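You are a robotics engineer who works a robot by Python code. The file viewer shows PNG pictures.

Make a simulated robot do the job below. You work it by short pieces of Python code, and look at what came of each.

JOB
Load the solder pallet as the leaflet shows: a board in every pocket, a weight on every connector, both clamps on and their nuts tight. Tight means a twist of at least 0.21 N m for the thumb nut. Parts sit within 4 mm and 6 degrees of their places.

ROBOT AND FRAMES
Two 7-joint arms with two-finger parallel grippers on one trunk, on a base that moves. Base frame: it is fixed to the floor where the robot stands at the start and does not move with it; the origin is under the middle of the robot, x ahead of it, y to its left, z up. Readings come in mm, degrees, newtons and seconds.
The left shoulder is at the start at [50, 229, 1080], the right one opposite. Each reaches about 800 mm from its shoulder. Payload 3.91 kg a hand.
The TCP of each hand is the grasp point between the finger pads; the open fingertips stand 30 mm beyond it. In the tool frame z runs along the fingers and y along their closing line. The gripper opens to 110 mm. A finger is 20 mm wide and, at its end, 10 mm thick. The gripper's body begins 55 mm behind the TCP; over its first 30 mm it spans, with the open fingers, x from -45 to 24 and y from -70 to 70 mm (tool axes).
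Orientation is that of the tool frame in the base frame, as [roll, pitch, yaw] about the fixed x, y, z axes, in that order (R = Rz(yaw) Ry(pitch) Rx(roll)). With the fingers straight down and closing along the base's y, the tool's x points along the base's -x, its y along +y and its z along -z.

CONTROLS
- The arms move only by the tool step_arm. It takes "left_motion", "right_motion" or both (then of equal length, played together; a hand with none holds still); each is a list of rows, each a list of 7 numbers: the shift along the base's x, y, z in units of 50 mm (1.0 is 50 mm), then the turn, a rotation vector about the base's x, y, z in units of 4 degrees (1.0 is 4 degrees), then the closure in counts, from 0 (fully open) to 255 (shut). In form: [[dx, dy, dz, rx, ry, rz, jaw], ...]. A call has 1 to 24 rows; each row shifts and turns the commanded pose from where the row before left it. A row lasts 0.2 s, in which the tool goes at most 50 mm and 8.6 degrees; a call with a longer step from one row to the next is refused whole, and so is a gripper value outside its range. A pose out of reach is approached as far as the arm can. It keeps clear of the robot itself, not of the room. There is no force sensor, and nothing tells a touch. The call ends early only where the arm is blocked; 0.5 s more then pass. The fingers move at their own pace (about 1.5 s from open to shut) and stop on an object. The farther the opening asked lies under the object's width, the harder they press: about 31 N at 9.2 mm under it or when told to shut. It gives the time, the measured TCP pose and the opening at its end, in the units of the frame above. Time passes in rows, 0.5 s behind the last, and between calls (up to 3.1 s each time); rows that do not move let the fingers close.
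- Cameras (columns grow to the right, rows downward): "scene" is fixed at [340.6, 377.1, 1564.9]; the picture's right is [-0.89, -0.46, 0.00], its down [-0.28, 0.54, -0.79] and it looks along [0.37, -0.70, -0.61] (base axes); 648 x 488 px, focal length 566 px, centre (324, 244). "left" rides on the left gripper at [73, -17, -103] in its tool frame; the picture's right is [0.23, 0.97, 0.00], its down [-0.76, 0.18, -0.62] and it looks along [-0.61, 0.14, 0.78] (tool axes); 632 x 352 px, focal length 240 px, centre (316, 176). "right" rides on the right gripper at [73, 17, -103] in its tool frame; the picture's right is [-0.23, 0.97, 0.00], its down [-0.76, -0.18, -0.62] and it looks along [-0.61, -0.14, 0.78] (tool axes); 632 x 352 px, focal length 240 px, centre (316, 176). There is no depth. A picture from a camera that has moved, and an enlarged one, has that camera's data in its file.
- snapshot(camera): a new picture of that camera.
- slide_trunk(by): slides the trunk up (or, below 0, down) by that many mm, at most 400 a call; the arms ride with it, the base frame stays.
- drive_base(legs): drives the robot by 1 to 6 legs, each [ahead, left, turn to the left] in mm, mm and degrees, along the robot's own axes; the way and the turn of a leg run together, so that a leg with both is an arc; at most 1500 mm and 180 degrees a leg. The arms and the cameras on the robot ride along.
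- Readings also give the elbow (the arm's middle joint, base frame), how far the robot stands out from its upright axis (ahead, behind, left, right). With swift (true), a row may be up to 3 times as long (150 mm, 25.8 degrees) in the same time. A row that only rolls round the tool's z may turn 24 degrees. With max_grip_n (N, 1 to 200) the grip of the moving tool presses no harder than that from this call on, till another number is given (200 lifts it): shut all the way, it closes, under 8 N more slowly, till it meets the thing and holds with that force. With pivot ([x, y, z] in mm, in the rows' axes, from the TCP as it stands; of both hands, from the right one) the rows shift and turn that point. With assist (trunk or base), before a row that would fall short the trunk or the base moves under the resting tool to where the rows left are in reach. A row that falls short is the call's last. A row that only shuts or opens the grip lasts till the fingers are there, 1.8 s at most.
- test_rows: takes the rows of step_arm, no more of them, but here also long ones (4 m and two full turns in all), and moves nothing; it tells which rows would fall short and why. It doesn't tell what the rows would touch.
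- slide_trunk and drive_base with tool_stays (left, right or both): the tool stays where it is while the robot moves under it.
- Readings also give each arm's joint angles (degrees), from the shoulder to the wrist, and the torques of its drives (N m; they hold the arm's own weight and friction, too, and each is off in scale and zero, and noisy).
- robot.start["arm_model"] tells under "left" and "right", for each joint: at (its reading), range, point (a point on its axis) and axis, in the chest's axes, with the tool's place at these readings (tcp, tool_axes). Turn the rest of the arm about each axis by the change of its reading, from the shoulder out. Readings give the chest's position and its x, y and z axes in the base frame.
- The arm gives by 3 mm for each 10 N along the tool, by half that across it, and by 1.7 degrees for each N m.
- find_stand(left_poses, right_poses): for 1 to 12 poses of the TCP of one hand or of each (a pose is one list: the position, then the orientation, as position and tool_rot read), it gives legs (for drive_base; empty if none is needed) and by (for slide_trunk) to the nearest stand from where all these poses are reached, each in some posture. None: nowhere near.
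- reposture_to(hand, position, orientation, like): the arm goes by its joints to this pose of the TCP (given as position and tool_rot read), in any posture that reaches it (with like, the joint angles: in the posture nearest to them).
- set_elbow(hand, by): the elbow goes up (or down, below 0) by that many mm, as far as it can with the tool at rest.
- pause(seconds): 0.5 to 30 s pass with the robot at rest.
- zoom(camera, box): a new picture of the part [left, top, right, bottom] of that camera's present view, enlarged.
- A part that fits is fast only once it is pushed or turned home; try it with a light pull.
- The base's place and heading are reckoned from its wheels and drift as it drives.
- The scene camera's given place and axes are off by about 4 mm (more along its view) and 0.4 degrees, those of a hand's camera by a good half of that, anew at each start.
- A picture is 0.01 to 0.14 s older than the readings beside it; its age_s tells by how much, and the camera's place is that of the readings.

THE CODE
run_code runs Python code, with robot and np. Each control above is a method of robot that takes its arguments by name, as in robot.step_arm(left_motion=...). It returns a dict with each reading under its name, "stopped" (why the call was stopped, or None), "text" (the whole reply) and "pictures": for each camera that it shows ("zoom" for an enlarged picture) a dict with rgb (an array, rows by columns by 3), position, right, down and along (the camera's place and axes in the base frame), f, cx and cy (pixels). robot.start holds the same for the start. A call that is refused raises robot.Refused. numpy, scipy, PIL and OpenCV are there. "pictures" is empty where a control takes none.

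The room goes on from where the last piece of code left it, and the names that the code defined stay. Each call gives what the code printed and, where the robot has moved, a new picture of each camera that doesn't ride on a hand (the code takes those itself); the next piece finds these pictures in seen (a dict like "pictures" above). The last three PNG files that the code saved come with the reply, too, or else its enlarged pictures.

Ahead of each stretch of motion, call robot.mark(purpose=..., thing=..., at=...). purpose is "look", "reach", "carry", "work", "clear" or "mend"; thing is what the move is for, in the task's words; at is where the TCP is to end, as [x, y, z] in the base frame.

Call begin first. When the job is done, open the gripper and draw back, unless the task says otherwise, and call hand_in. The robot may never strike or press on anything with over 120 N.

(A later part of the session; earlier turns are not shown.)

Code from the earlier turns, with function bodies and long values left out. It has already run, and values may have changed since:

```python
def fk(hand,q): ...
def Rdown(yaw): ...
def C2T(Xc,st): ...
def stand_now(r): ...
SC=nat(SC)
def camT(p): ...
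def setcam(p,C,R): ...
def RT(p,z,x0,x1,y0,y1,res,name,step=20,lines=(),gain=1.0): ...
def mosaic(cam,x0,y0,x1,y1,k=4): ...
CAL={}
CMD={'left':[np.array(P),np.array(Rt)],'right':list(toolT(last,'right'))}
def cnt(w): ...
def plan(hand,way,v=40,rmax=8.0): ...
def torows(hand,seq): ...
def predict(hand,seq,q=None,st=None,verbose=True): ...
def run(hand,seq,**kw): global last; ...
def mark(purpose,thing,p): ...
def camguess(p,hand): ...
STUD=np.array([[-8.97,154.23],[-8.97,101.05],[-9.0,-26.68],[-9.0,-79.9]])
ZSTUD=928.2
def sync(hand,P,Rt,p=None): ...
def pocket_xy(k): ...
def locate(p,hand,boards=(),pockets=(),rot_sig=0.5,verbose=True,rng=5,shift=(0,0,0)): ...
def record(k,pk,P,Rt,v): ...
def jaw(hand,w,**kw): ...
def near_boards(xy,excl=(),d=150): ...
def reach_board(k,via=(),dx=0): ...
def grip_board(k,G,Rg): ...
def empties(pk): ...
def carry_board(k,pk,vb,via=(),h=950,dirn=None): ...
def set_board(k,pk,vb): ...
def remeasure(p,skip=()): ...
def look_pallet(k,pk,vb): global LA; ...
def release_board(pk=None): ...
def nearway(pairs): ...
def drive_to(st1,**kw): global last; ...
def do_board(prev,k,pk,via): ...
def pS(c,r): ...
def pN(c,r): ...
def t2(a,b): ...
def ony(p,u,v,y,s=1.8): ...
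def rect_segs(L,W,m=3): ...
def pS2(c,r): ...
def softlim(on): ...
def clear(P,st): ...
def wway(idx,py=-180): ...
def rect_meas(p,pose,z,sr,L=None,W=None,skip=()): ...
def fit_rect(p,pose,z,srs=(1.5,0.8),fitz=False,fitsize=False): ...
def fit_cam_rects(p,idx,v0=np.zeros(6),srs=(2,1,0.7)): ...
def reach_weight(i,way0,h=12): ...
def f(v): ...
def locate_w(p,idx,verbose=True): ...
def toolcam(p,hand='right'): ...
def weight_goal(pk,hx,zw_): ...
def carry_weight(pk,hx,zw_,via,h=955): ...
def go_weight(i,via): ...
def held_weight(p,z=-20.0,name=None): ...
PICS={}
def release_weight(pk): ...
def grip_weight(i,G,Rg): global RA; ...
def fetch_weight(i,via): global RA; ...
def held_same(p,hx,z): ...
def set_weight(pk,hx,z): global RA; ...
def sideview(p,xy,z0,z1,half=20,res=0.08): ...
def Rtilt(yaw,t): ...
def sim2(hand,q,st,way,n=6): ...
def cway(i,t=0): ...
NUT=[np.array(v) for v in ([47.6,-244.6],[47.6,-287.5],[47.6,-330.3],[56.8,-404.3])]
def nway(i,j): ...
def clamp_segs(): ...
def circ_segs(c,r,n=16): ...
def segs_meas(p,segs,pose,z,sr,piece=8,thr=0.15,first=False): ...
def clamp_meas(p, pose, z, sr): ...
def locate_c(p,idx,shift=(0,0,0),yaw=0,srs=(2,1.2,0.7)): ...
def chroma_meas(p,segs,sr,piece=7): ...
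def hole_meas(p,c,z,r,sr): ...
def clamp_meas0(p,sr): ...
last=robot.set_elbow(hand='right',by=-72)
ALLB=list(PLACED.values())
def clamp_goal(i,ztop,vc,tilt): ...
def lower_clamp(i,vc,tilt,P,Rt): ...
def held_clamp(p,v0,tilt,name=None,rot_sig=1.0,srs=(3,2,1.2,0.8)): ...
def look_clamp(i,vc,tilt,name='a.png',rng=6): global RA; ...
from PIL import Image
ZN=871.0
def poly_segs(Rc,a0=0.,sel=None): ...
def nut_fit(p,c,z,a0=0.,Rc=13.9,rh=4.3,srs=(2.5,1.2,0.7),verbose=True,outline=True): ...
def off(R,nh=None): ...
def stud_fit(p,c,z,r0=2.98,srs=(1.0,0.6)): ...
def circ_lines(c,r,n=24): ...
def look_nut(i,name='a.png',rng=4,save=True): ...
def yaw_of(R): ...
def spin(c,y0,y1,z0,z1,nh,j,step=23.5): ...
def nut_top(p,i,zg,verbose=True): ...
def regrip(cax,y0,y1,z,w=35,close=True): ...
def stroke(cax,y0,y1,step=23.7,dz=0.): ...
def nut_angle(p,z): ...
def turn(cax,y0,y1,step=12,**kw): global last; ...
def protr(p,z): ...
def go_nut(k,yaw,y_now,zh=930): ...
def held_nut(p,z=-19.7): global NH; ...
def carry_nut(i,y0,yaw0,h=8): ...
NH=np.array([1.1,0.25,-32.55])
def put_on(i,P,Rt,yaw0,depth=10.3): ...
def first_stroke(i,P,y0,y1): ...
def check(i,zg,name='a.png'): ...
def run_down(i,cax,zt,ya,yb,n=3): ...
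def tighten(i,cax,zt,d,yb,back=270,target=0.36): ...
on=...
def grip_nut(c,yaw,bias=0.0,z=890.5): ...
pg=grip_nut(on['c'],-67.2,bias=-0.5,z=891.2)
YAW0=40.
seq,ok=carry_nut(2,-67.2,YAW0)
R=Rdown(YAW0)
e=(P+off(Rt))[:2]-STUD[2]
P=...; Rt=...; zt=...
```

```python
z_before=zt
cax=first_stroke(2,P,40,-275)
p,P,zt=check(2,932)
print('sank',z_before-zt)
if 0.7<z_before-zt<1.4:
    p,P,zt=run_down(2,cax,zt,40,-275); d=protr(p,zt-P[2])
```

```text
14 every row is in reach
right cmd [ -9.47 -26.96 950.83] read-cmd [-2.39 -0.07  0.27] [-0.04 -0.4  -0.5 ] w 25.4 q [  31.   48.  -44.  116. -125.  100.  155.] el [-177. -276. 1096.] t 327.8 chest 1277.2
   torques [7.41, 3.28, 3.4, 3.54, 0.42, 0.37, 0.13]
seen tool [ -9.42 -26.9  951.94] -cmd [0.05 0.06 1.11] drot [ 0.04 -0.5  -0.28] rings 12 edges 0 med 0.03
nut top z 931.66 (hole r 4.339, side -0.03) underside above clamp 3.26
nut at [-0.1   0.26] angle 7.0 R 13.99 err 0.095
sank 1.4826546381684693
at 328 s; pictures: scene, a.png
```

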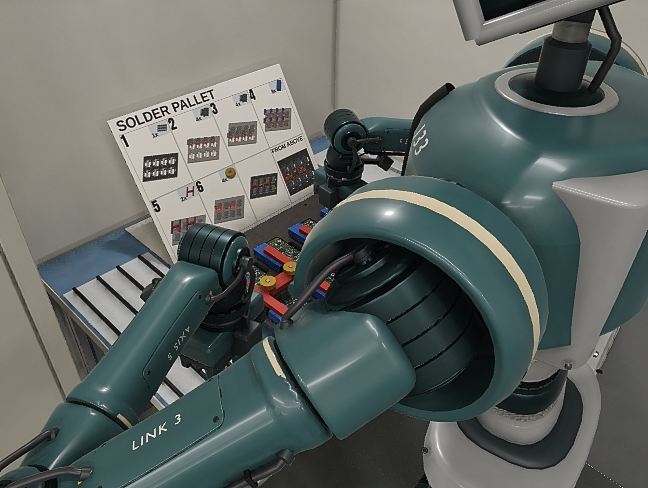

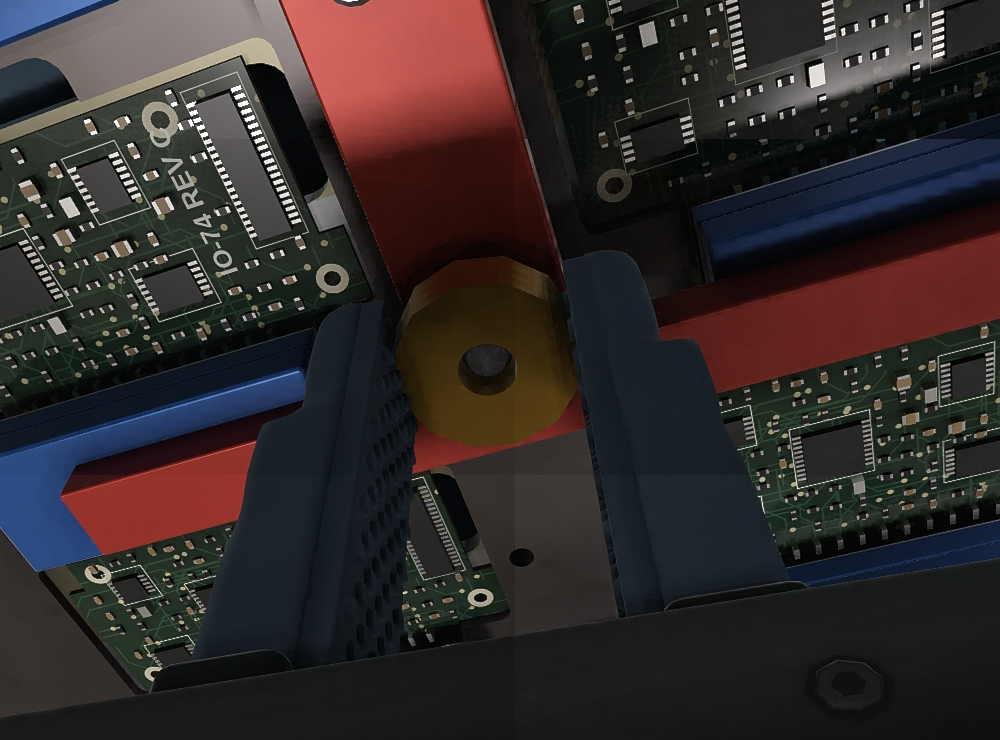

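```python
p,P,zt=run_down(2,cax,zt,40,-275,n=2); d=protr(p,zt-P[2])
```

```text
right cmd [ -9.39 -26.66 950.96] read-cmd [-0.85 -1.25 -1.65] [-0.09 -0.21  0.1 ] w 25.5 q [  59.   57.  -80.  116. -112.   83. -151.] el [-133. -296. 1185.] t 332.1 chest 1277.2
right cmd [ -9.48 -26.83 949.86] read-cmd [-0.95 -0.09 -0.16] [-0.12 -0.19 -0.2 ] w 25.4 q [  31.   48.  -44.  115. -125.  100.  155.] el [-178. -274. 1094.] t 335.4 chest 1277.5
   torques [8.41, 3.35, 4.2, 3.8, 0.44, 0.64, 0.12]
seen tool [ -9.39 -27.4  949.68] -cmd [ 0.09 -0.57 -0.18] drot [-0.1  -0.31 -0.06] rings 11 edges 0 med 0.031
nut top z 930.63 (hole r 4.346, side 0.00) underside above clamp 2.23
nut at [-0.64  0.25] angle 21.8 R 13.97 err 0.062
right cmd [ -9.39 -26.66 949.93] read-cmd [-1.55 -1.35 -2.12] [-0.15 -0.13 -0.  ] w 25.5 q [  59.   57.  -80.  115. -112.   83. -151.] el [-135. -297. 1185.] t 339.7 chest 1277.4
right cmd [ -9.48 -26.83 948.83] read-cmd [-1.07 -0.03 -1.73] [-0.02 -0.2  -0.5 ] w 25.4 q [  31.   48.  -45.  115. -125.  100.  155.] el [-178. -273. 1099.] t 343.0 chest 1278.4
   torques [8.14, 3.65, 4.54, 3.83, 0.43, 0.61, 0.22]
seen tool [ -9.38 -27.22 948.18] -cmd [ 0.1  -0.39 -0.65] drot [ 0.04 -0.37 -0.19] rings 12 edges 0 med 0.03
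nut top z 929.53 (hole r 4.317, side -0.03) underside above clamp 1.13
nut at [-0.43  0.26] angle 7.5 R 13.96 err 0.043
stud [0.19 0.18] r 2.95 n 20 med 0.01
stud tip above nut top -1.05
at 343 s; pictures: scene, a.png
```

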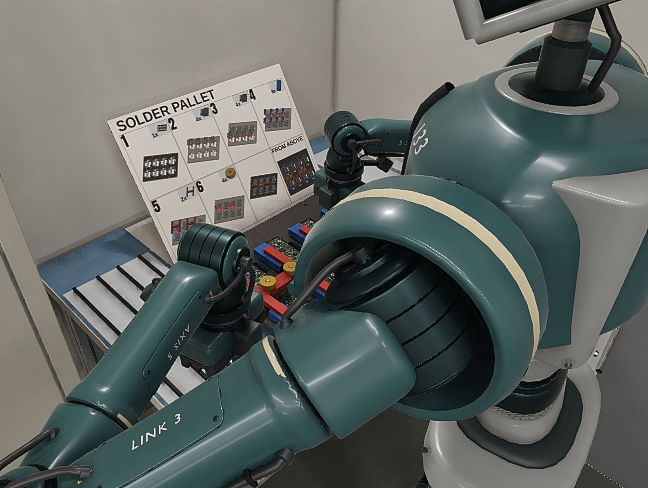

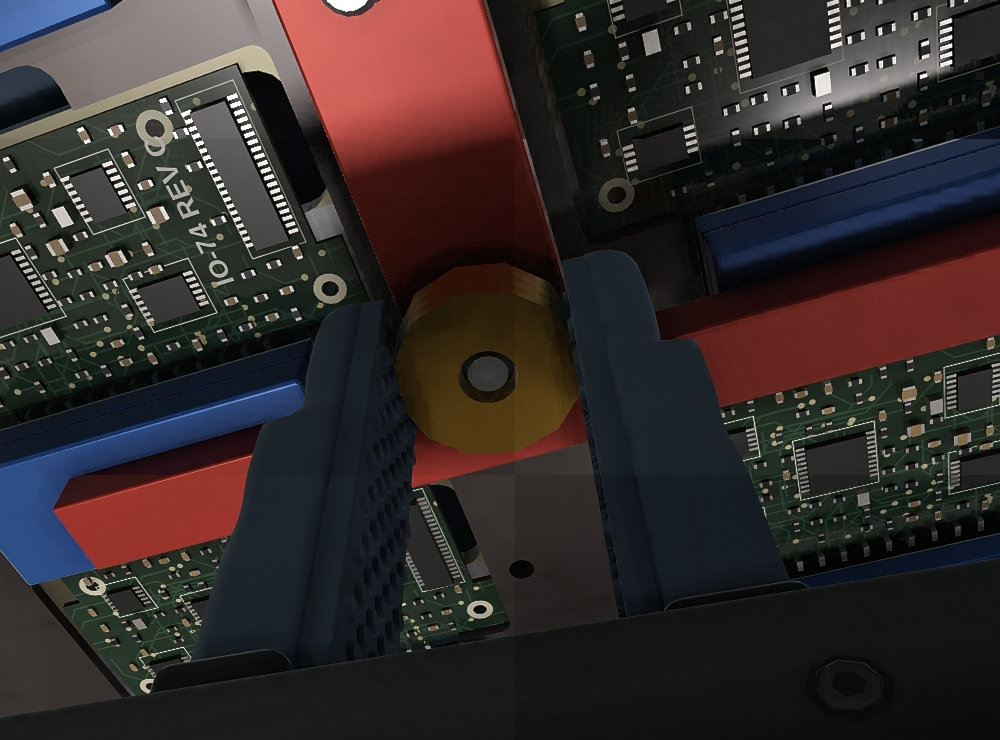

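```python
zt+=0.6
p,P,zt=run_down(2,cax,zt,40,-275,n=1); d=protr(p,zt-P[2])
if last['right_joint torques'][6]<0.24 and -0.1<d<0.35:
    y,p,P,zt,d=tighten(2,cax,zt+0.3,d+0.04,-275)
```

```text
right cmd [ -9.39 -26.66 949.43] read-cmd [-2.12 -0.48 -1.92] [-0.08 -0.06  0.2 ] w 25.5 q [  59.   57.  -80.  115. -112.   82. -151.] el [-137. -299. 1186.] t 347.5 chest 1278.4
right cmd [ -9.48 -26.83 948.33] read-cmd [ 0.26 -1.72 -1.83] [ 0.08 -0.21 -0.5 ] w 25.4 q [  30.   48.  -45.  115. -125.   99.  155.] el [-180. -276. 1099.] t 350.8 chest 1278.8
   torques [7.1, 3.43, 3.73, 3.16, 0.59, 0.39, 0.12]
seen tool [ -9.41 -27.57 947.32] -cmd [ 0.06 -0.74 -1.01] drot [ 0.09 -0.34 -0.21] rings 11 edges 0 med 0.027
nut top z 928.46 (hole r 4.331, side 0.00) underside above clamp 0.06
nut at [-0.75  0.26] angle 22.2 R 13.94 err 0.036
stud [-0.77  0.27] r 2.97 n 20 med 0.01
stud tip above nut top 0.05
right cmd [ -9.21 -26.6  949.06] read-cmd [-1.25 -0.23 -3.05] [ 0.08 -0.21  0.  ] w 25.5 q [  56.   57.  -77.  115. -114.   84. -107.] el [-138. -296. 1177.] t 354.9 chest 1278.7
yaw -204.21537481505464 tq [7.73, 4.6, 4.62, 3.17, 0.8, 0.91, 0.23] w 25.0 drot [-0.03 -0.31 -0.28] J7 87.6 stop None
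yaw -234.21537481505464 tq [7.83, 3.87, 4.63, 3.54, 0.6, 0.83, 0.33] w 25.0 drot [-0.13 -0.34  0.12] J7 116.3 stop None
yaw -251.71537481505464 tq [8.08, 3.0, 5.09, 3.17, 0.37, 0.64, 0.48] w 25.0 drot [-0.25 -0.19  0.42] J7 132.7 stop None
seen tool [ -9.31 -27.02 946.99] -cmd [ 0.15 -0.09 -1.21] drot [-0.13 -0.36  0.68] rings 11 edges 0 med 0.035
nut top z 927.72 (hole r 4.287, side -0.03) underside above clamp -0.68
nut at [-0.17  0.29] angle 23.0 R 14.00 err 0.037
stud [-0.65  0.36] r 3.01 n 20 med 0.01
stud tip above nut top 0.83
torque 0.37 turned 246.71537481505464
at 359 s; pictures: scene, a.png
```

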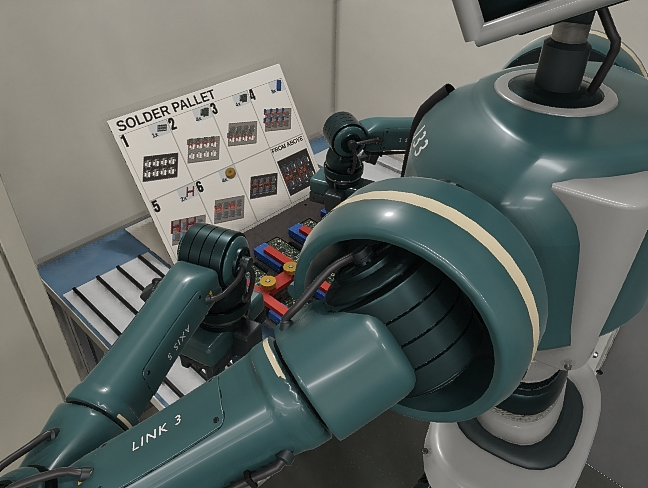

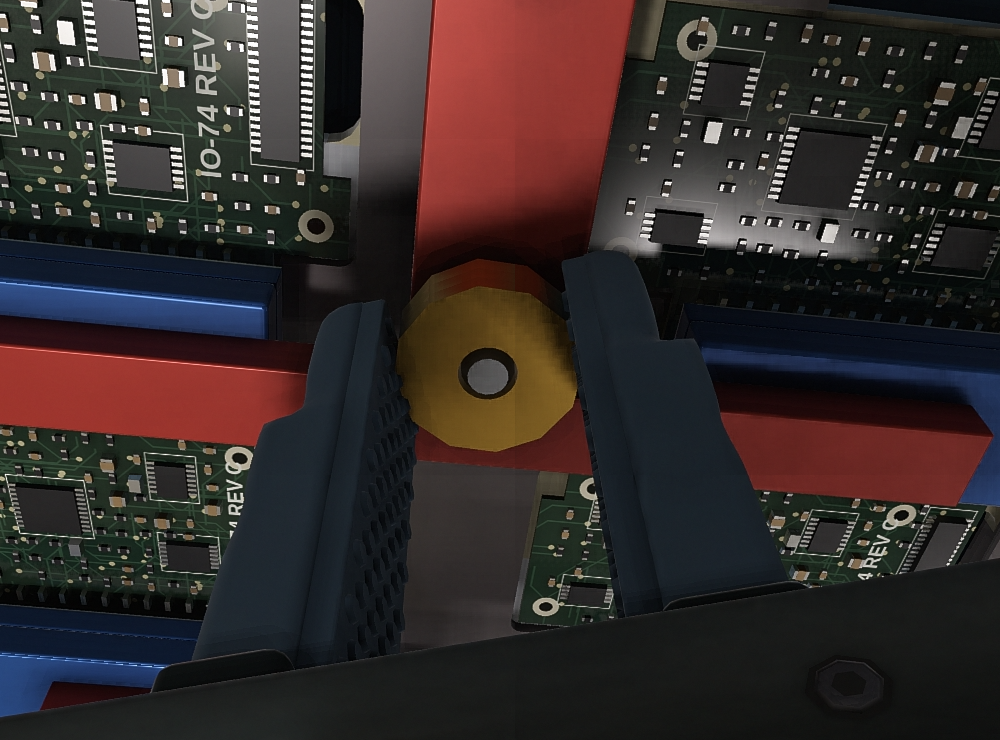

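```python
TL=-8.; YP=-100.
Rp=Rtilt(YP,TL); print(Rp[:,2])
def tcp_for(c,R,z=866.3): return np.r_[c,z]-off(R,np.array([0,0.23,-25.4]))
Pg=tcp_for(NUT[3],Rp); print(Pg)
P0,R0_=CMD['right']; y_now=y
f=lambda s,t:Rtilt(y_now+(YP-y_now)*s,t)
a=np.r_[P0[:2],980]
way=[dict(p=a,R=f(0.1,0),w=37,v=18,r=8.4),dict(p=[15,-170,982],R=f(0.5,0),v=45,r=8.4),dict(p=[45,-330,965],R=f(0.92,-5),v=45,r=8.4),dict(p=Pg+[0,4,38],R=Rp,v=25,r=8.4)]
seqA=plan('right',way); seqB=seqA+[(Pg,Rp,cnt(37))]
softlim(True); q,w,e=predict('right',seqB); st=stand_now(last)
print(C2T(fk('right',q)[2],st).round(0))
r_=sim2('right',q,st,[(56,-395,930,-100,-8),(35,-250,985,-60,-8),(-9,-80.5,970,30,-8),(-9,-80.5,950,30,-8)]); print(r_)
r2=sim2('right',r_[0],st,[(-9,-80.5,950,yy,-8) for yy in range(0,-286,-15)],n=2); print(r2)
softlim(False)
print(len(seqB),robot.test_rows(right_motion=torows('right',seqB))['text'])
pp=PICS['n2h']; RT(pp,855,-120,60,-520,-380,0.2,'a.png',step=10)
RT(SC,855,-120,200,-520,-380,0.3,'b.png',step=10)
```

```text
[-0.02 -0.14 -0.99]
[  57.64 -400.86  891.45]
pred clear(cab,wall,tab) [466.  27.  87.] err 0.0 q [  34.   72.  -53.   65. -105.   70.  -78.] elbow [-216. -350. 1192.]
[[-350.  -14. 1276.]
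 [-339.  -77. 1276.]
 [-307. -162. 1252.]
 [-216. -350. 1192.]
 [-127. -372. 1154.]
 [  62. -375. 1080.]
 [  61. -382. 1025.]]
(array([  38.32,   68.49,  -58.85,  120.73, -117.89,   76.46, -150.31]), array([533.,  25.,  93.]), np.float64(0.0), array([  34.,   68.,  -59.,   66., -118.,   71., -150.]), array([  40.,   82.,  -51.,  122., -104.,   79.,  -76.]))
(array([   9.15,   46.37,  -14.61,  117.21, -125.64,  100.07,  146.94]), array([493.,  58., 102.]), np.float64(0.0), array([   9.,   46.,  -58.,  110., -126.,   79., -134.]), array([  38.,   67.,  -15.,  122., -116.,  104.,  147.]))
21 every row is in reach
at 359 s; pictures: scene, a.png, b.png
```

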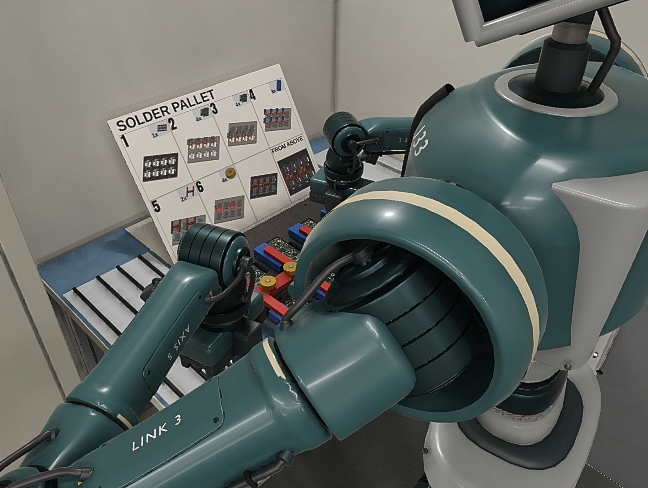

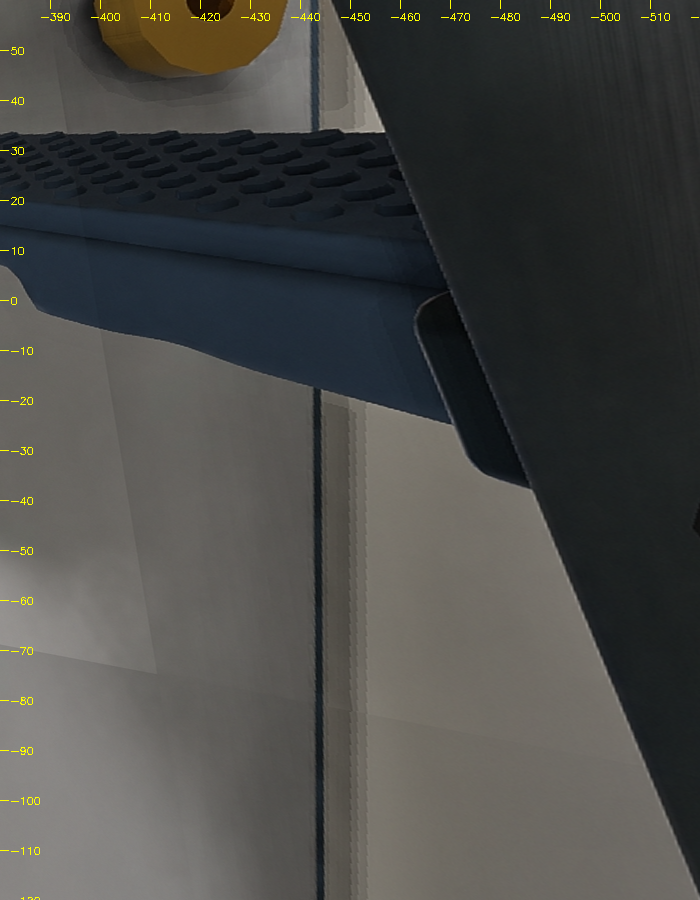

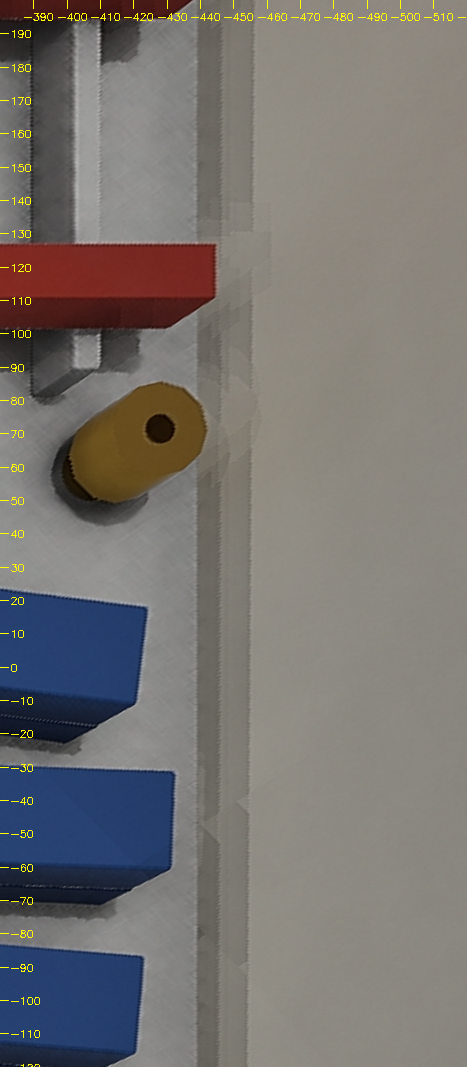

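```python
P0,R0_=CMD['right']
mark('clear','thumb nut',np.r_[P0[:2],980]); run('right',[(P0,R0_,cnt(37))])
seqA=plan('right',way)
mark('reach','thumb nut',Pg); run('right',seqA)
p=camguess(mosaic('right',20,0,632,235),'right'); PICS['n3h']=p
Image.fromarray(p['rgb'][:940,400:2200]).save('a.png')
on=nut_fit(p,NUT[3],ZN)
RT(p,ZN,20,110,-470,-350,0.12,'b.png',step=10)
```

```text
right cmd [ -9.47 -26.93 948.2 ] read-cmd [-0.75 -1.08 -1.6 ] [ 0.1   0.03 -0.28] w 36.9 q [  34.   50.  -49.  115. -122.   97.  133.] el [-172. -284. 1112.] t 359.5 chest 1275.8
right cmd [  57.64 -396.86  929.45] read-cmd [-0.93 -0.41 -1.65] [ 0.12  0.08 -0.21] w 36.9 q [  34.   76.  -50.   71. -104.   74.  -75.] el [-222. -363. 1208.] t 364.0 chest 1275.8
hole [  57.11 -405.11] r 4.35 n 20 med 0.01 | outline [  57.14 -405.2 ] a -1.5 R 14.02 n 15 med 0.01
at 364 s; pictures: scene, a.png, b.png
```

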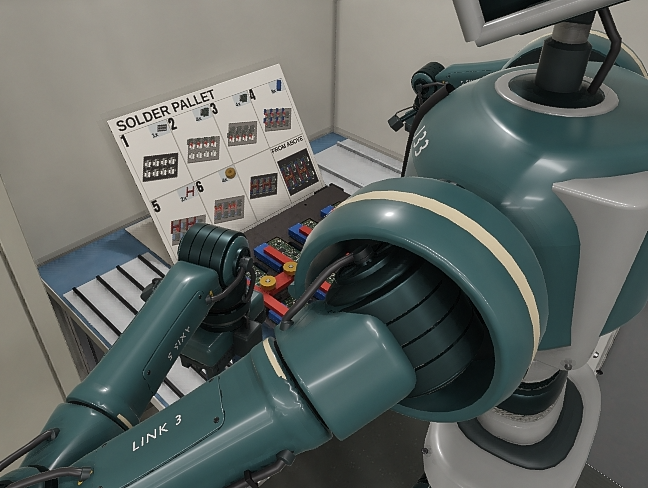

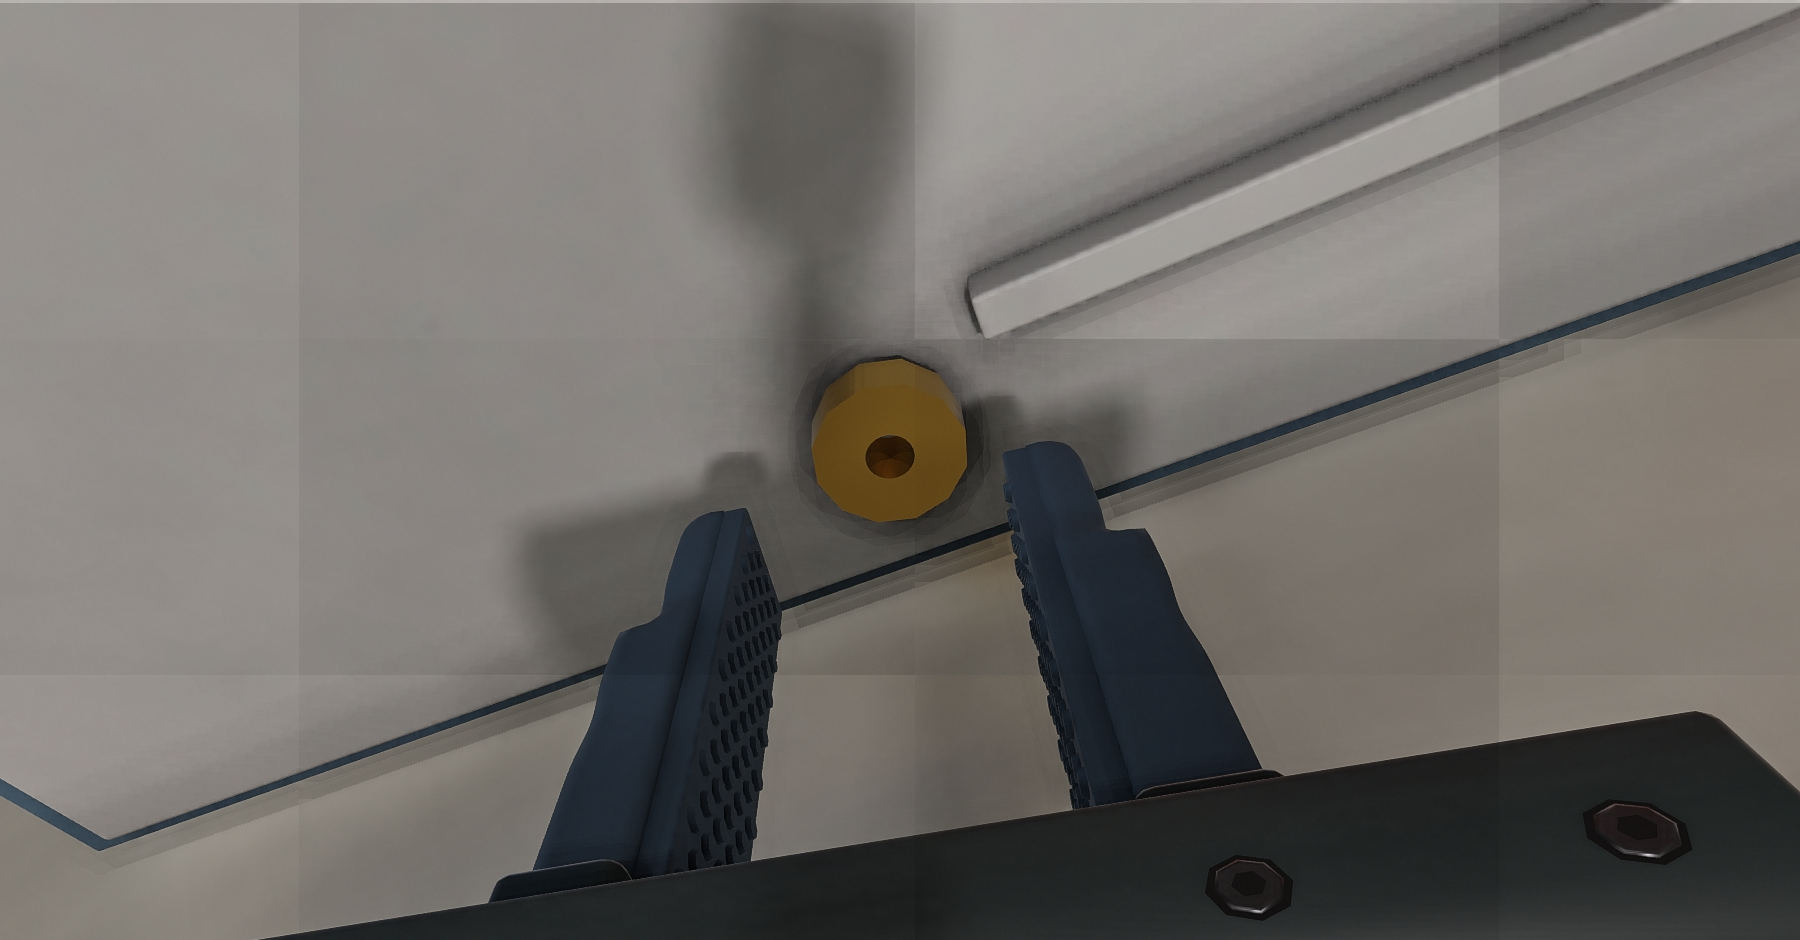

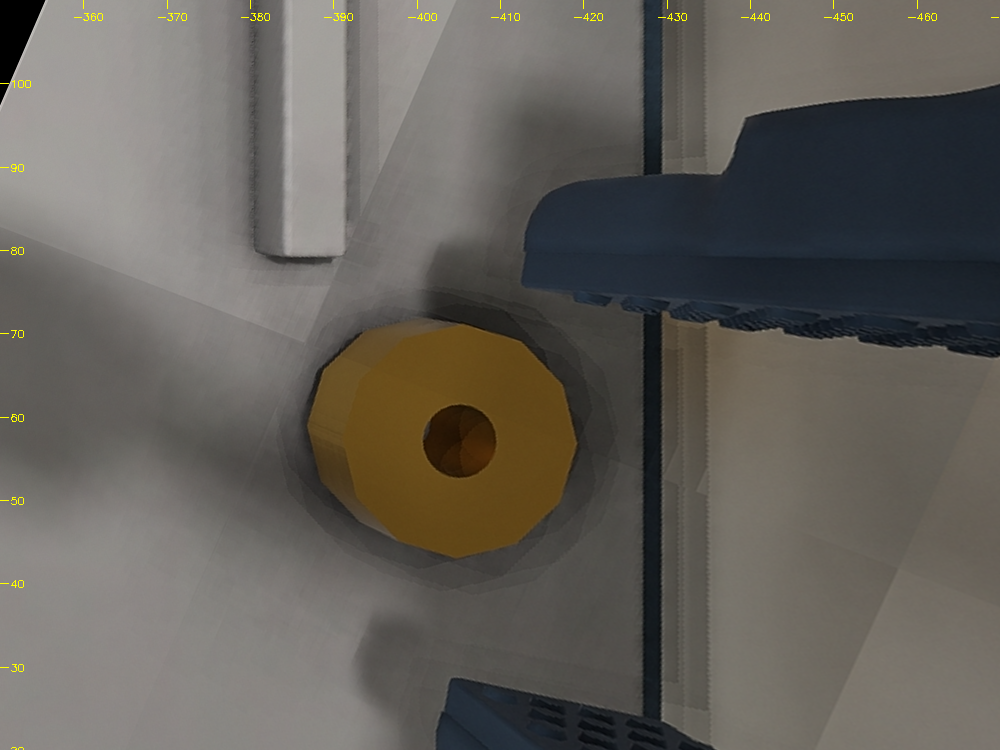

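```python
Pg=tcp_for(on['c'],Rp)
seq=plan('right',[dict(p=Pg,R=Rp,v=15)]); seq.append((seq[-1][0],seq[-1][1],255.))
run('right',seq,max_grip_n=20)
pg=mosaic('right',20,0,632,235); PICS['n3g']=pg; Image.fromarray(pg['rgb'][200:940,800:1800]).save('a.png')
def toolcam2(p,t):
    c,Rc=CAL['right']; F=Rtilt(180,t); return setcam(p,F@c,F@Rc)
def held_nut2(p,t,z=-20.4,x=-3.5):
    pt=toolcam2(p,t); o=nut_fit(pt,(x,0.2),z,outline=False); C=camT(pt)[0]
    s1=(0.23-C[1])/(o['c'][1]-C[1]); s2=4.335/o['r']; s=(s1+s2)/2
    X=C+(np.r_[o['c'],z]-C)*s; U=X-[0,0,14]; print('scales',round(s1,4),round(s2,4),'underside in the level frame',U)
    return U,pt
U,pt=held_nut2(pg,TL)
RT(pt,U[2]+14,-25,20,-22,22,0.05,'b.png',step=5)
```

```text
right cmd [  57.95 -401.67  891.45] read-cmd [-1.44 -2.01 -2.55] [ 0.02  0.1  -0.31] w 26.6 q [  33.   72.  -52.   65. -105.   70.  -78.] el [-216. -352. 1191.] t 365.8 chest 1275.8
hole [-2.86  0.35] r 4.35 n 20 med 0.01
scales 0.9909 0.9968 underside in the level frame [ -2.32   0.27 -33.71]
at 366 s; pictures: scene, a.png, b.png
```

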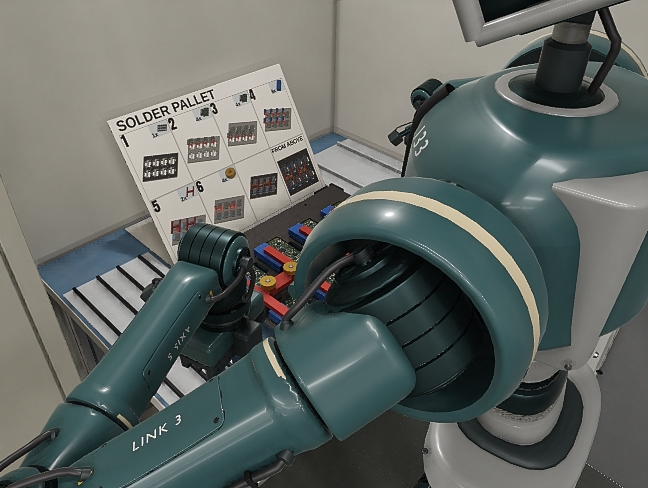

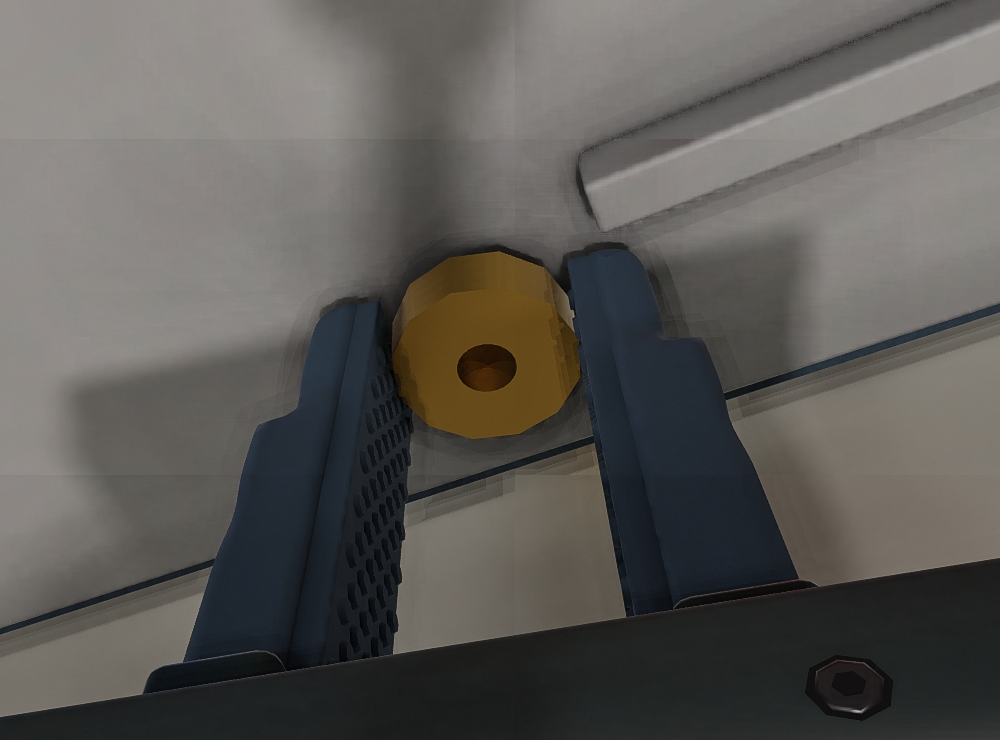

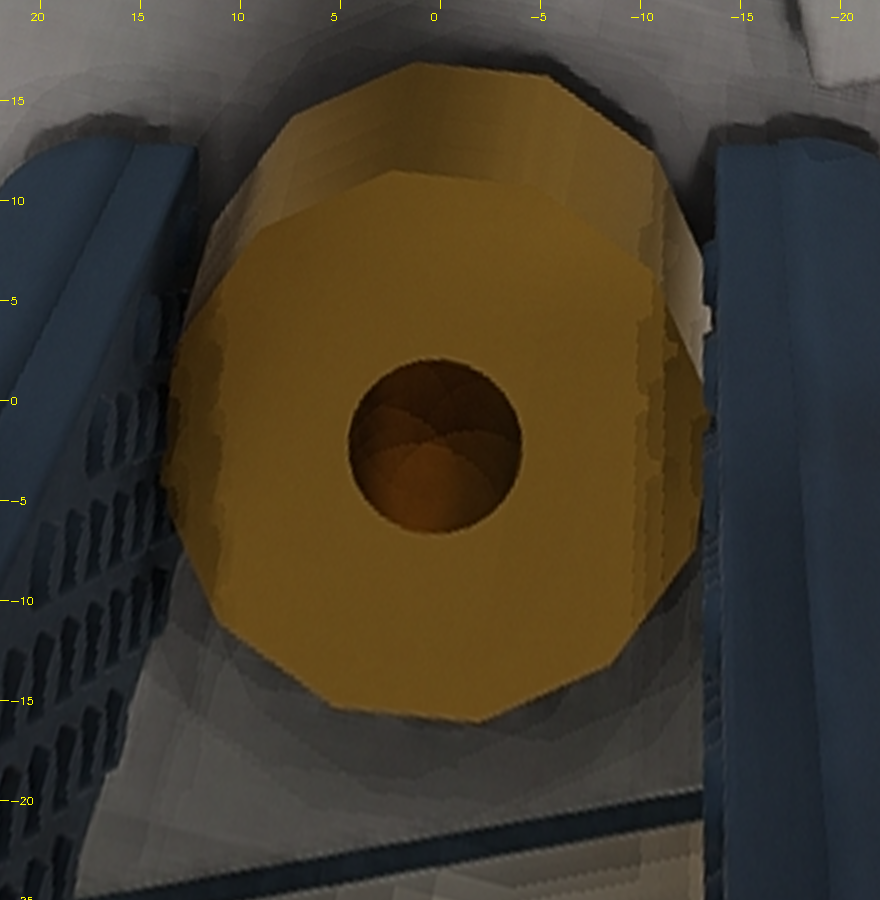

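```python
YAW0=30.
P0=CMD['right'][0]; f=lambda yy:Rtilt(yy,TL)
tgt=np.r_[STUD[3],ZSTUD+8]-off(Rdown(YAW0),U); pre=tgt+[4,-22,0]; pre[2]=980
way=[dict(p=[P0[0],P0[1]+6,922],R=f(-100),v=25),dict(p=[48,-330,955],R=f(-85),v=40,r=8.4),dict(p=[30,-230,985],R=f(-45),v=45,r=8.4),dict(p=pre,R=f(18),v=45,r=8.4),dict(p=tgt,R=f(YAW0),v=20,r=8.4)]
seq=plan('right',way); softlim(True); q,w,e=predict('right',seq); softlim(False)
t=robot.test_rows(right_motion=torows('right',seq))['text']; print(len(seq),t)
def look3(name='a.png',rng=4):
    p=mosaic('right',20,0,632,235); p,P,Rt=locate(p,'right',boards=ALLB,rng=rng)
    U1,pt=held_nut2(p,TL,z=U[2]+14,x=U[0])
    u=P+Rt@Rtilt(180,TL).T@U; print('nut underside - stud tip',u-np.r_[STUD[3],ZSTUD],'tq',last['right_joint torques'])
    Image.fromarray(p['rgb'][200:940,800:1800]).save(name); RT(pt,U[2]+14,-25,20,-22,22,0.05,'b.png',step=5,gain=1.6)
    return p,P,Rt,u
if w[1]>20 and 'every row is in reach' in t:
    mark('carry','thumb nut',tgt-[0,0,17.5]); run('right',seq)
    p,P,Rt,u=look3(rng=6)
```

```text
pred clear(cab,wall,tab) [534.  25. 111.] err 0.0 q [  39.   70.  -56.  123. -116.   79. -150.] elbow [-202. -342. 1187.]
17 every row is in reach
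right cmd [-11.14 -81.41 970.29] read-cmd [-2.75 -0.29 -3.19] [-0.17 -0.1  -0.13] w 26.6 q [  40.   69.  -58.  123. -116.   78. -149.] el [-201. -343. 1189.] t 369.8 chest 1275.8
seen tool [-11.52 -81.06 968.43] -cmd [-0.38  0.35 -1.87] drot [-0.24 -0.11  0.01] rings 11 edges 0 med 0.044
hole [-2.31  0.27] r 4.32 n 20 med 0.01
scales 0.9967 1.004 underside in the level frame [ -2.34   0.28 -33.75]
nut underside - stud tip [-0.31  0.21  6.13] tq [7.74, 5.27, 5.61, 1.76, -0.09, -0.15, 0.1]
at 370 s; pictures: scene, a.png, b.png
```

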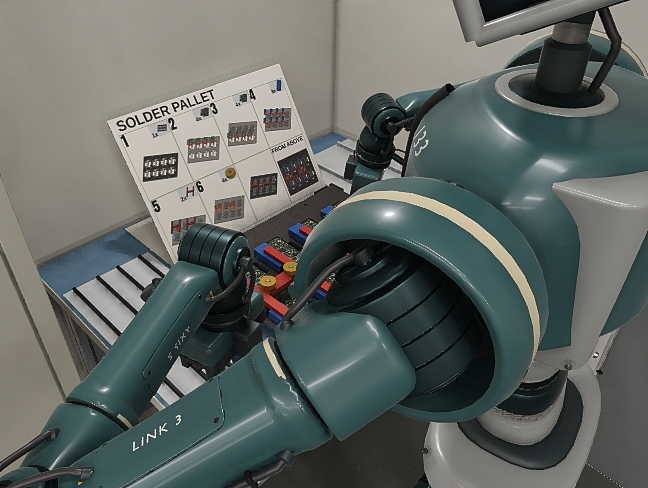

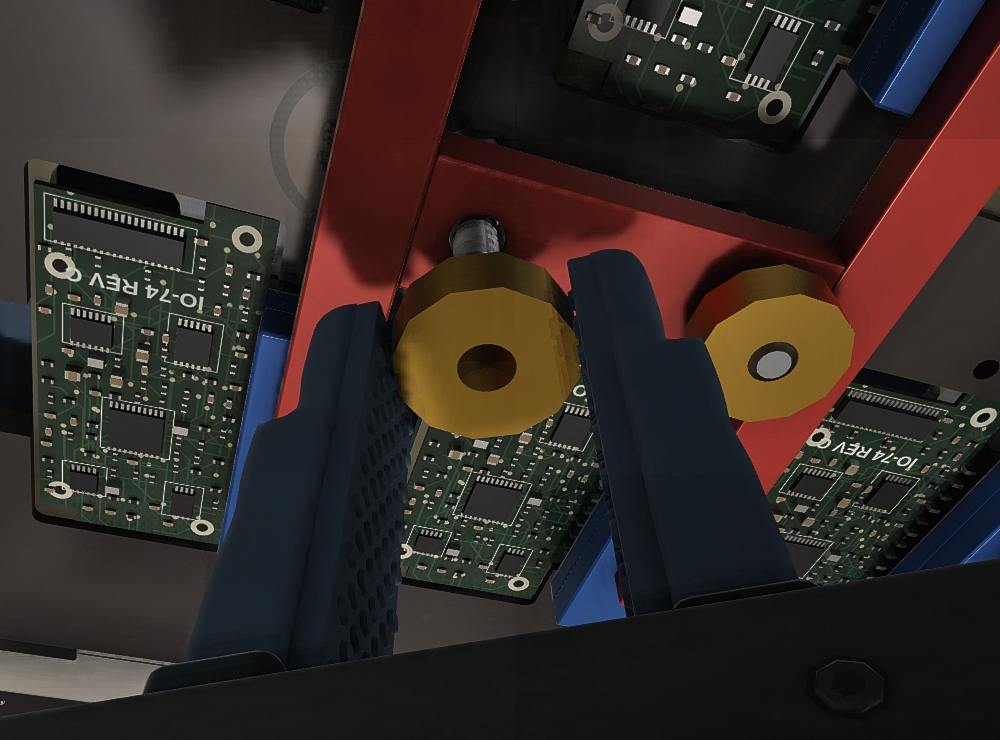

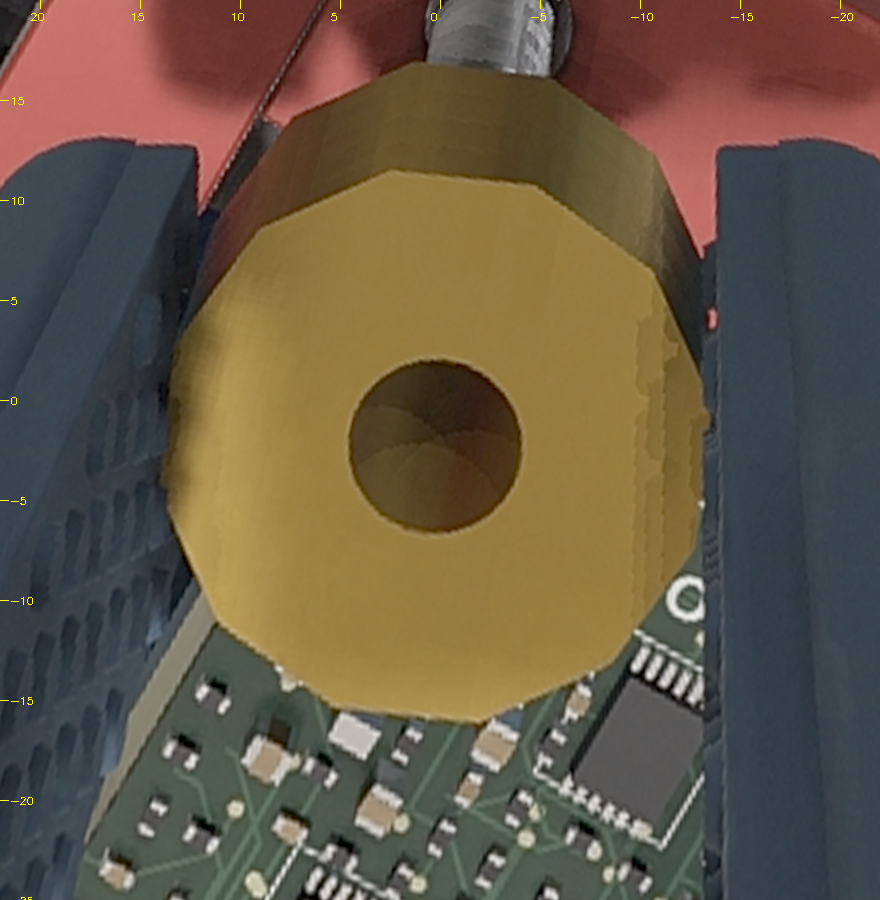

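```python
sync('right',P,Rt); R=Rtilt(YAW0,TL); o_=off(Rdown(YAW0),U)
run('right',plan('right',[dict(p=np.r_[STUD[3],ZSTUD+2]-o_,R=R,v=4),dict(p=np.r_[STUD[3],ZSTUD-10.4]-o_,R=R,v=4)]))
p,P,Rt,u=look3(); zt=nut_top(p,3,933)
```

```text
right cmd [-11.14 -81.41 951.89] read-cmd [-1.62 -0.59  0.21] [ 0.24  0.37 -0.15] w 26.8 q [  38.   69.  -59.  121. -118.   76. -150.] el [-201. -347. 1183.] t 371.1 chest 1275.9
seen tool [-10.98 -81.6  952.58] -cmd [ 0.16 -0.19  0.68] drot [0.18 0.27 0.  ] rings 11 edges 0 med 0.04
hole [-2.34  0.2 ] r 4.30 n 20 med 0.02
scales 1.0019 1.0074 underside in the level frame [ -2.75   0.27 -34.23]
nut underside - stud tip [ 0.   -0.08 -9.72] tq [7.27, 4.33, 5.39, 1.98, -0.21, -0.06, 0.08]
nut top z 932.90 (hole r 4.297, side -0.07) underside above clamp 4.50
at 371 s; pictures: scene, a.png, b.png
```

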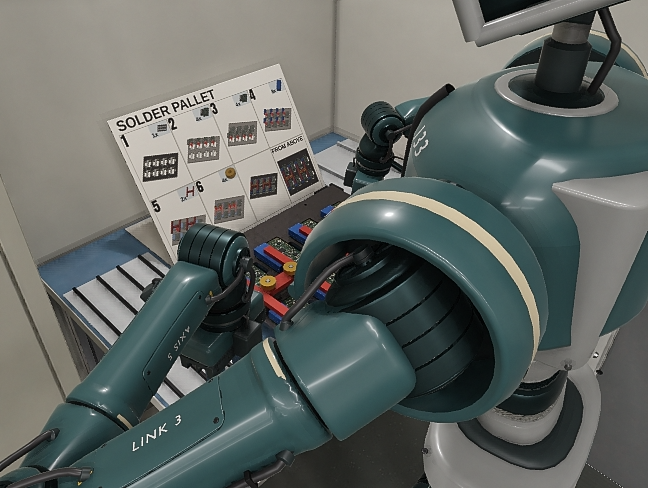

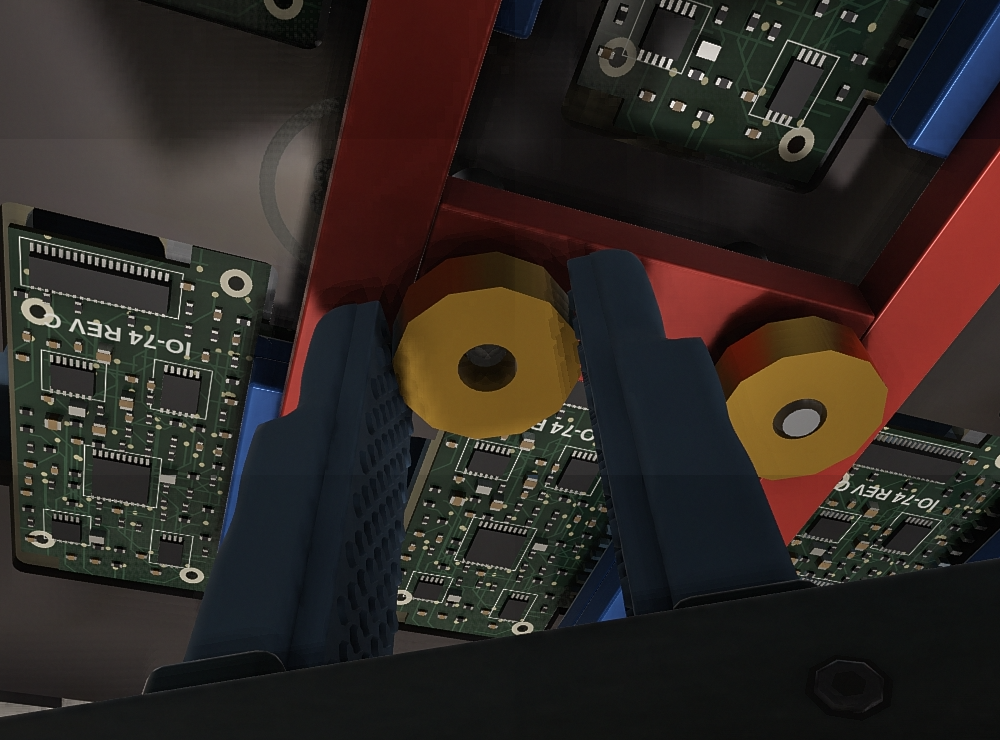

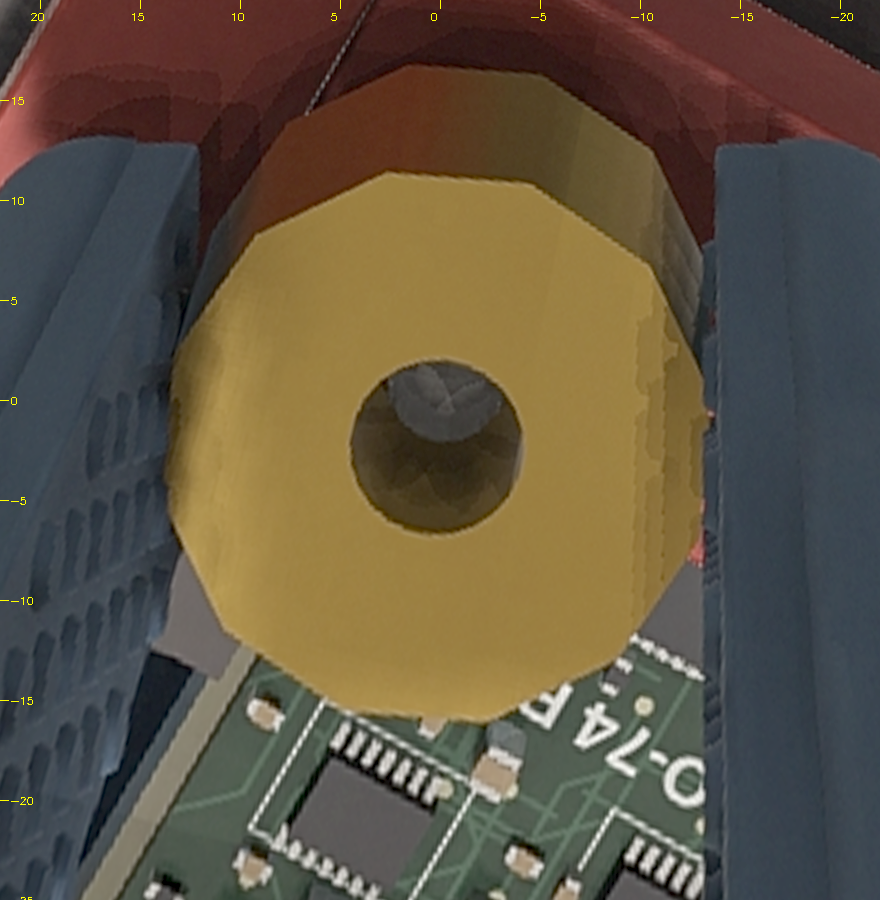

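```python
cax=STUD[3]-(P-CMD['right'][0])[:2]*0.7; z0=CMD['right'][0][2]; z_before=P[2]
n=34; seq=[]
for k in range(1,n+1):
    yy=30-285*k/n; o_=off(Rdown(yy),np.array([-2.35,0.25,0]))
    seq.append((np.r_[cax-o_[:2],z0-0.6*min(1,k/8)-1.25*285/360*k/n],Rtilt(yy,TL),255.))
softlim(True); q,w,e=predict('right',seq); softlim(False)
t=robot.test_rows(right_motion=torows('right',seq[1::2]))['text']; print(t)
if w[1]>20 and 'every row is in reach' in t:
    mark('work','thumb nut',seq[-1][0]); run('right',seq)
    p,P,Rt,u=look3(); zt=nut_top(p,3,932); print('sank',z_before-P[2])
```

```text
pred clear(cab,wall,tab) [491.  55. 115.] err 0.0 q [  14.   50.  -20.  114. -119.   99.  119.] elbow [-231. -295. 1082.]
every row is in reach
right cmd [ -8.75 -82.68 950.3 ] read-cmd [-1.18  1.31 -0.5 ] [ 0.26  0.17 -0.29] w 25.4 q [  15.   51.  -22.  114. -118.   97.  120.] el [-231. -303. 1091.] t 378.7 chest 1277.8
seen tool [ -9.13 -80.98 951.43] -cmd [-0.39  1.7   1.12] drot [0.38 0.14 0.1 ] rings 11 edges 0 med 0.035
hole [-0.3   0.26] r 4.32 n 20 med 0.01
scales 0.9977 1.0037 underside in the level frame [ -0.36   0.27 -33.79]
nut underside - stud tip [ -0.56   2.03 -10.85] tq [6.92, 6.99, 5.48, 2.96, -0.42, 1.02, 0.12]
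nut top z 931.69 (hole r 4.332, side 0.01) underside above clamp 3.29
sank 1.1499571849893755
at 379 s; pictures: scene, a.png, b.png
```

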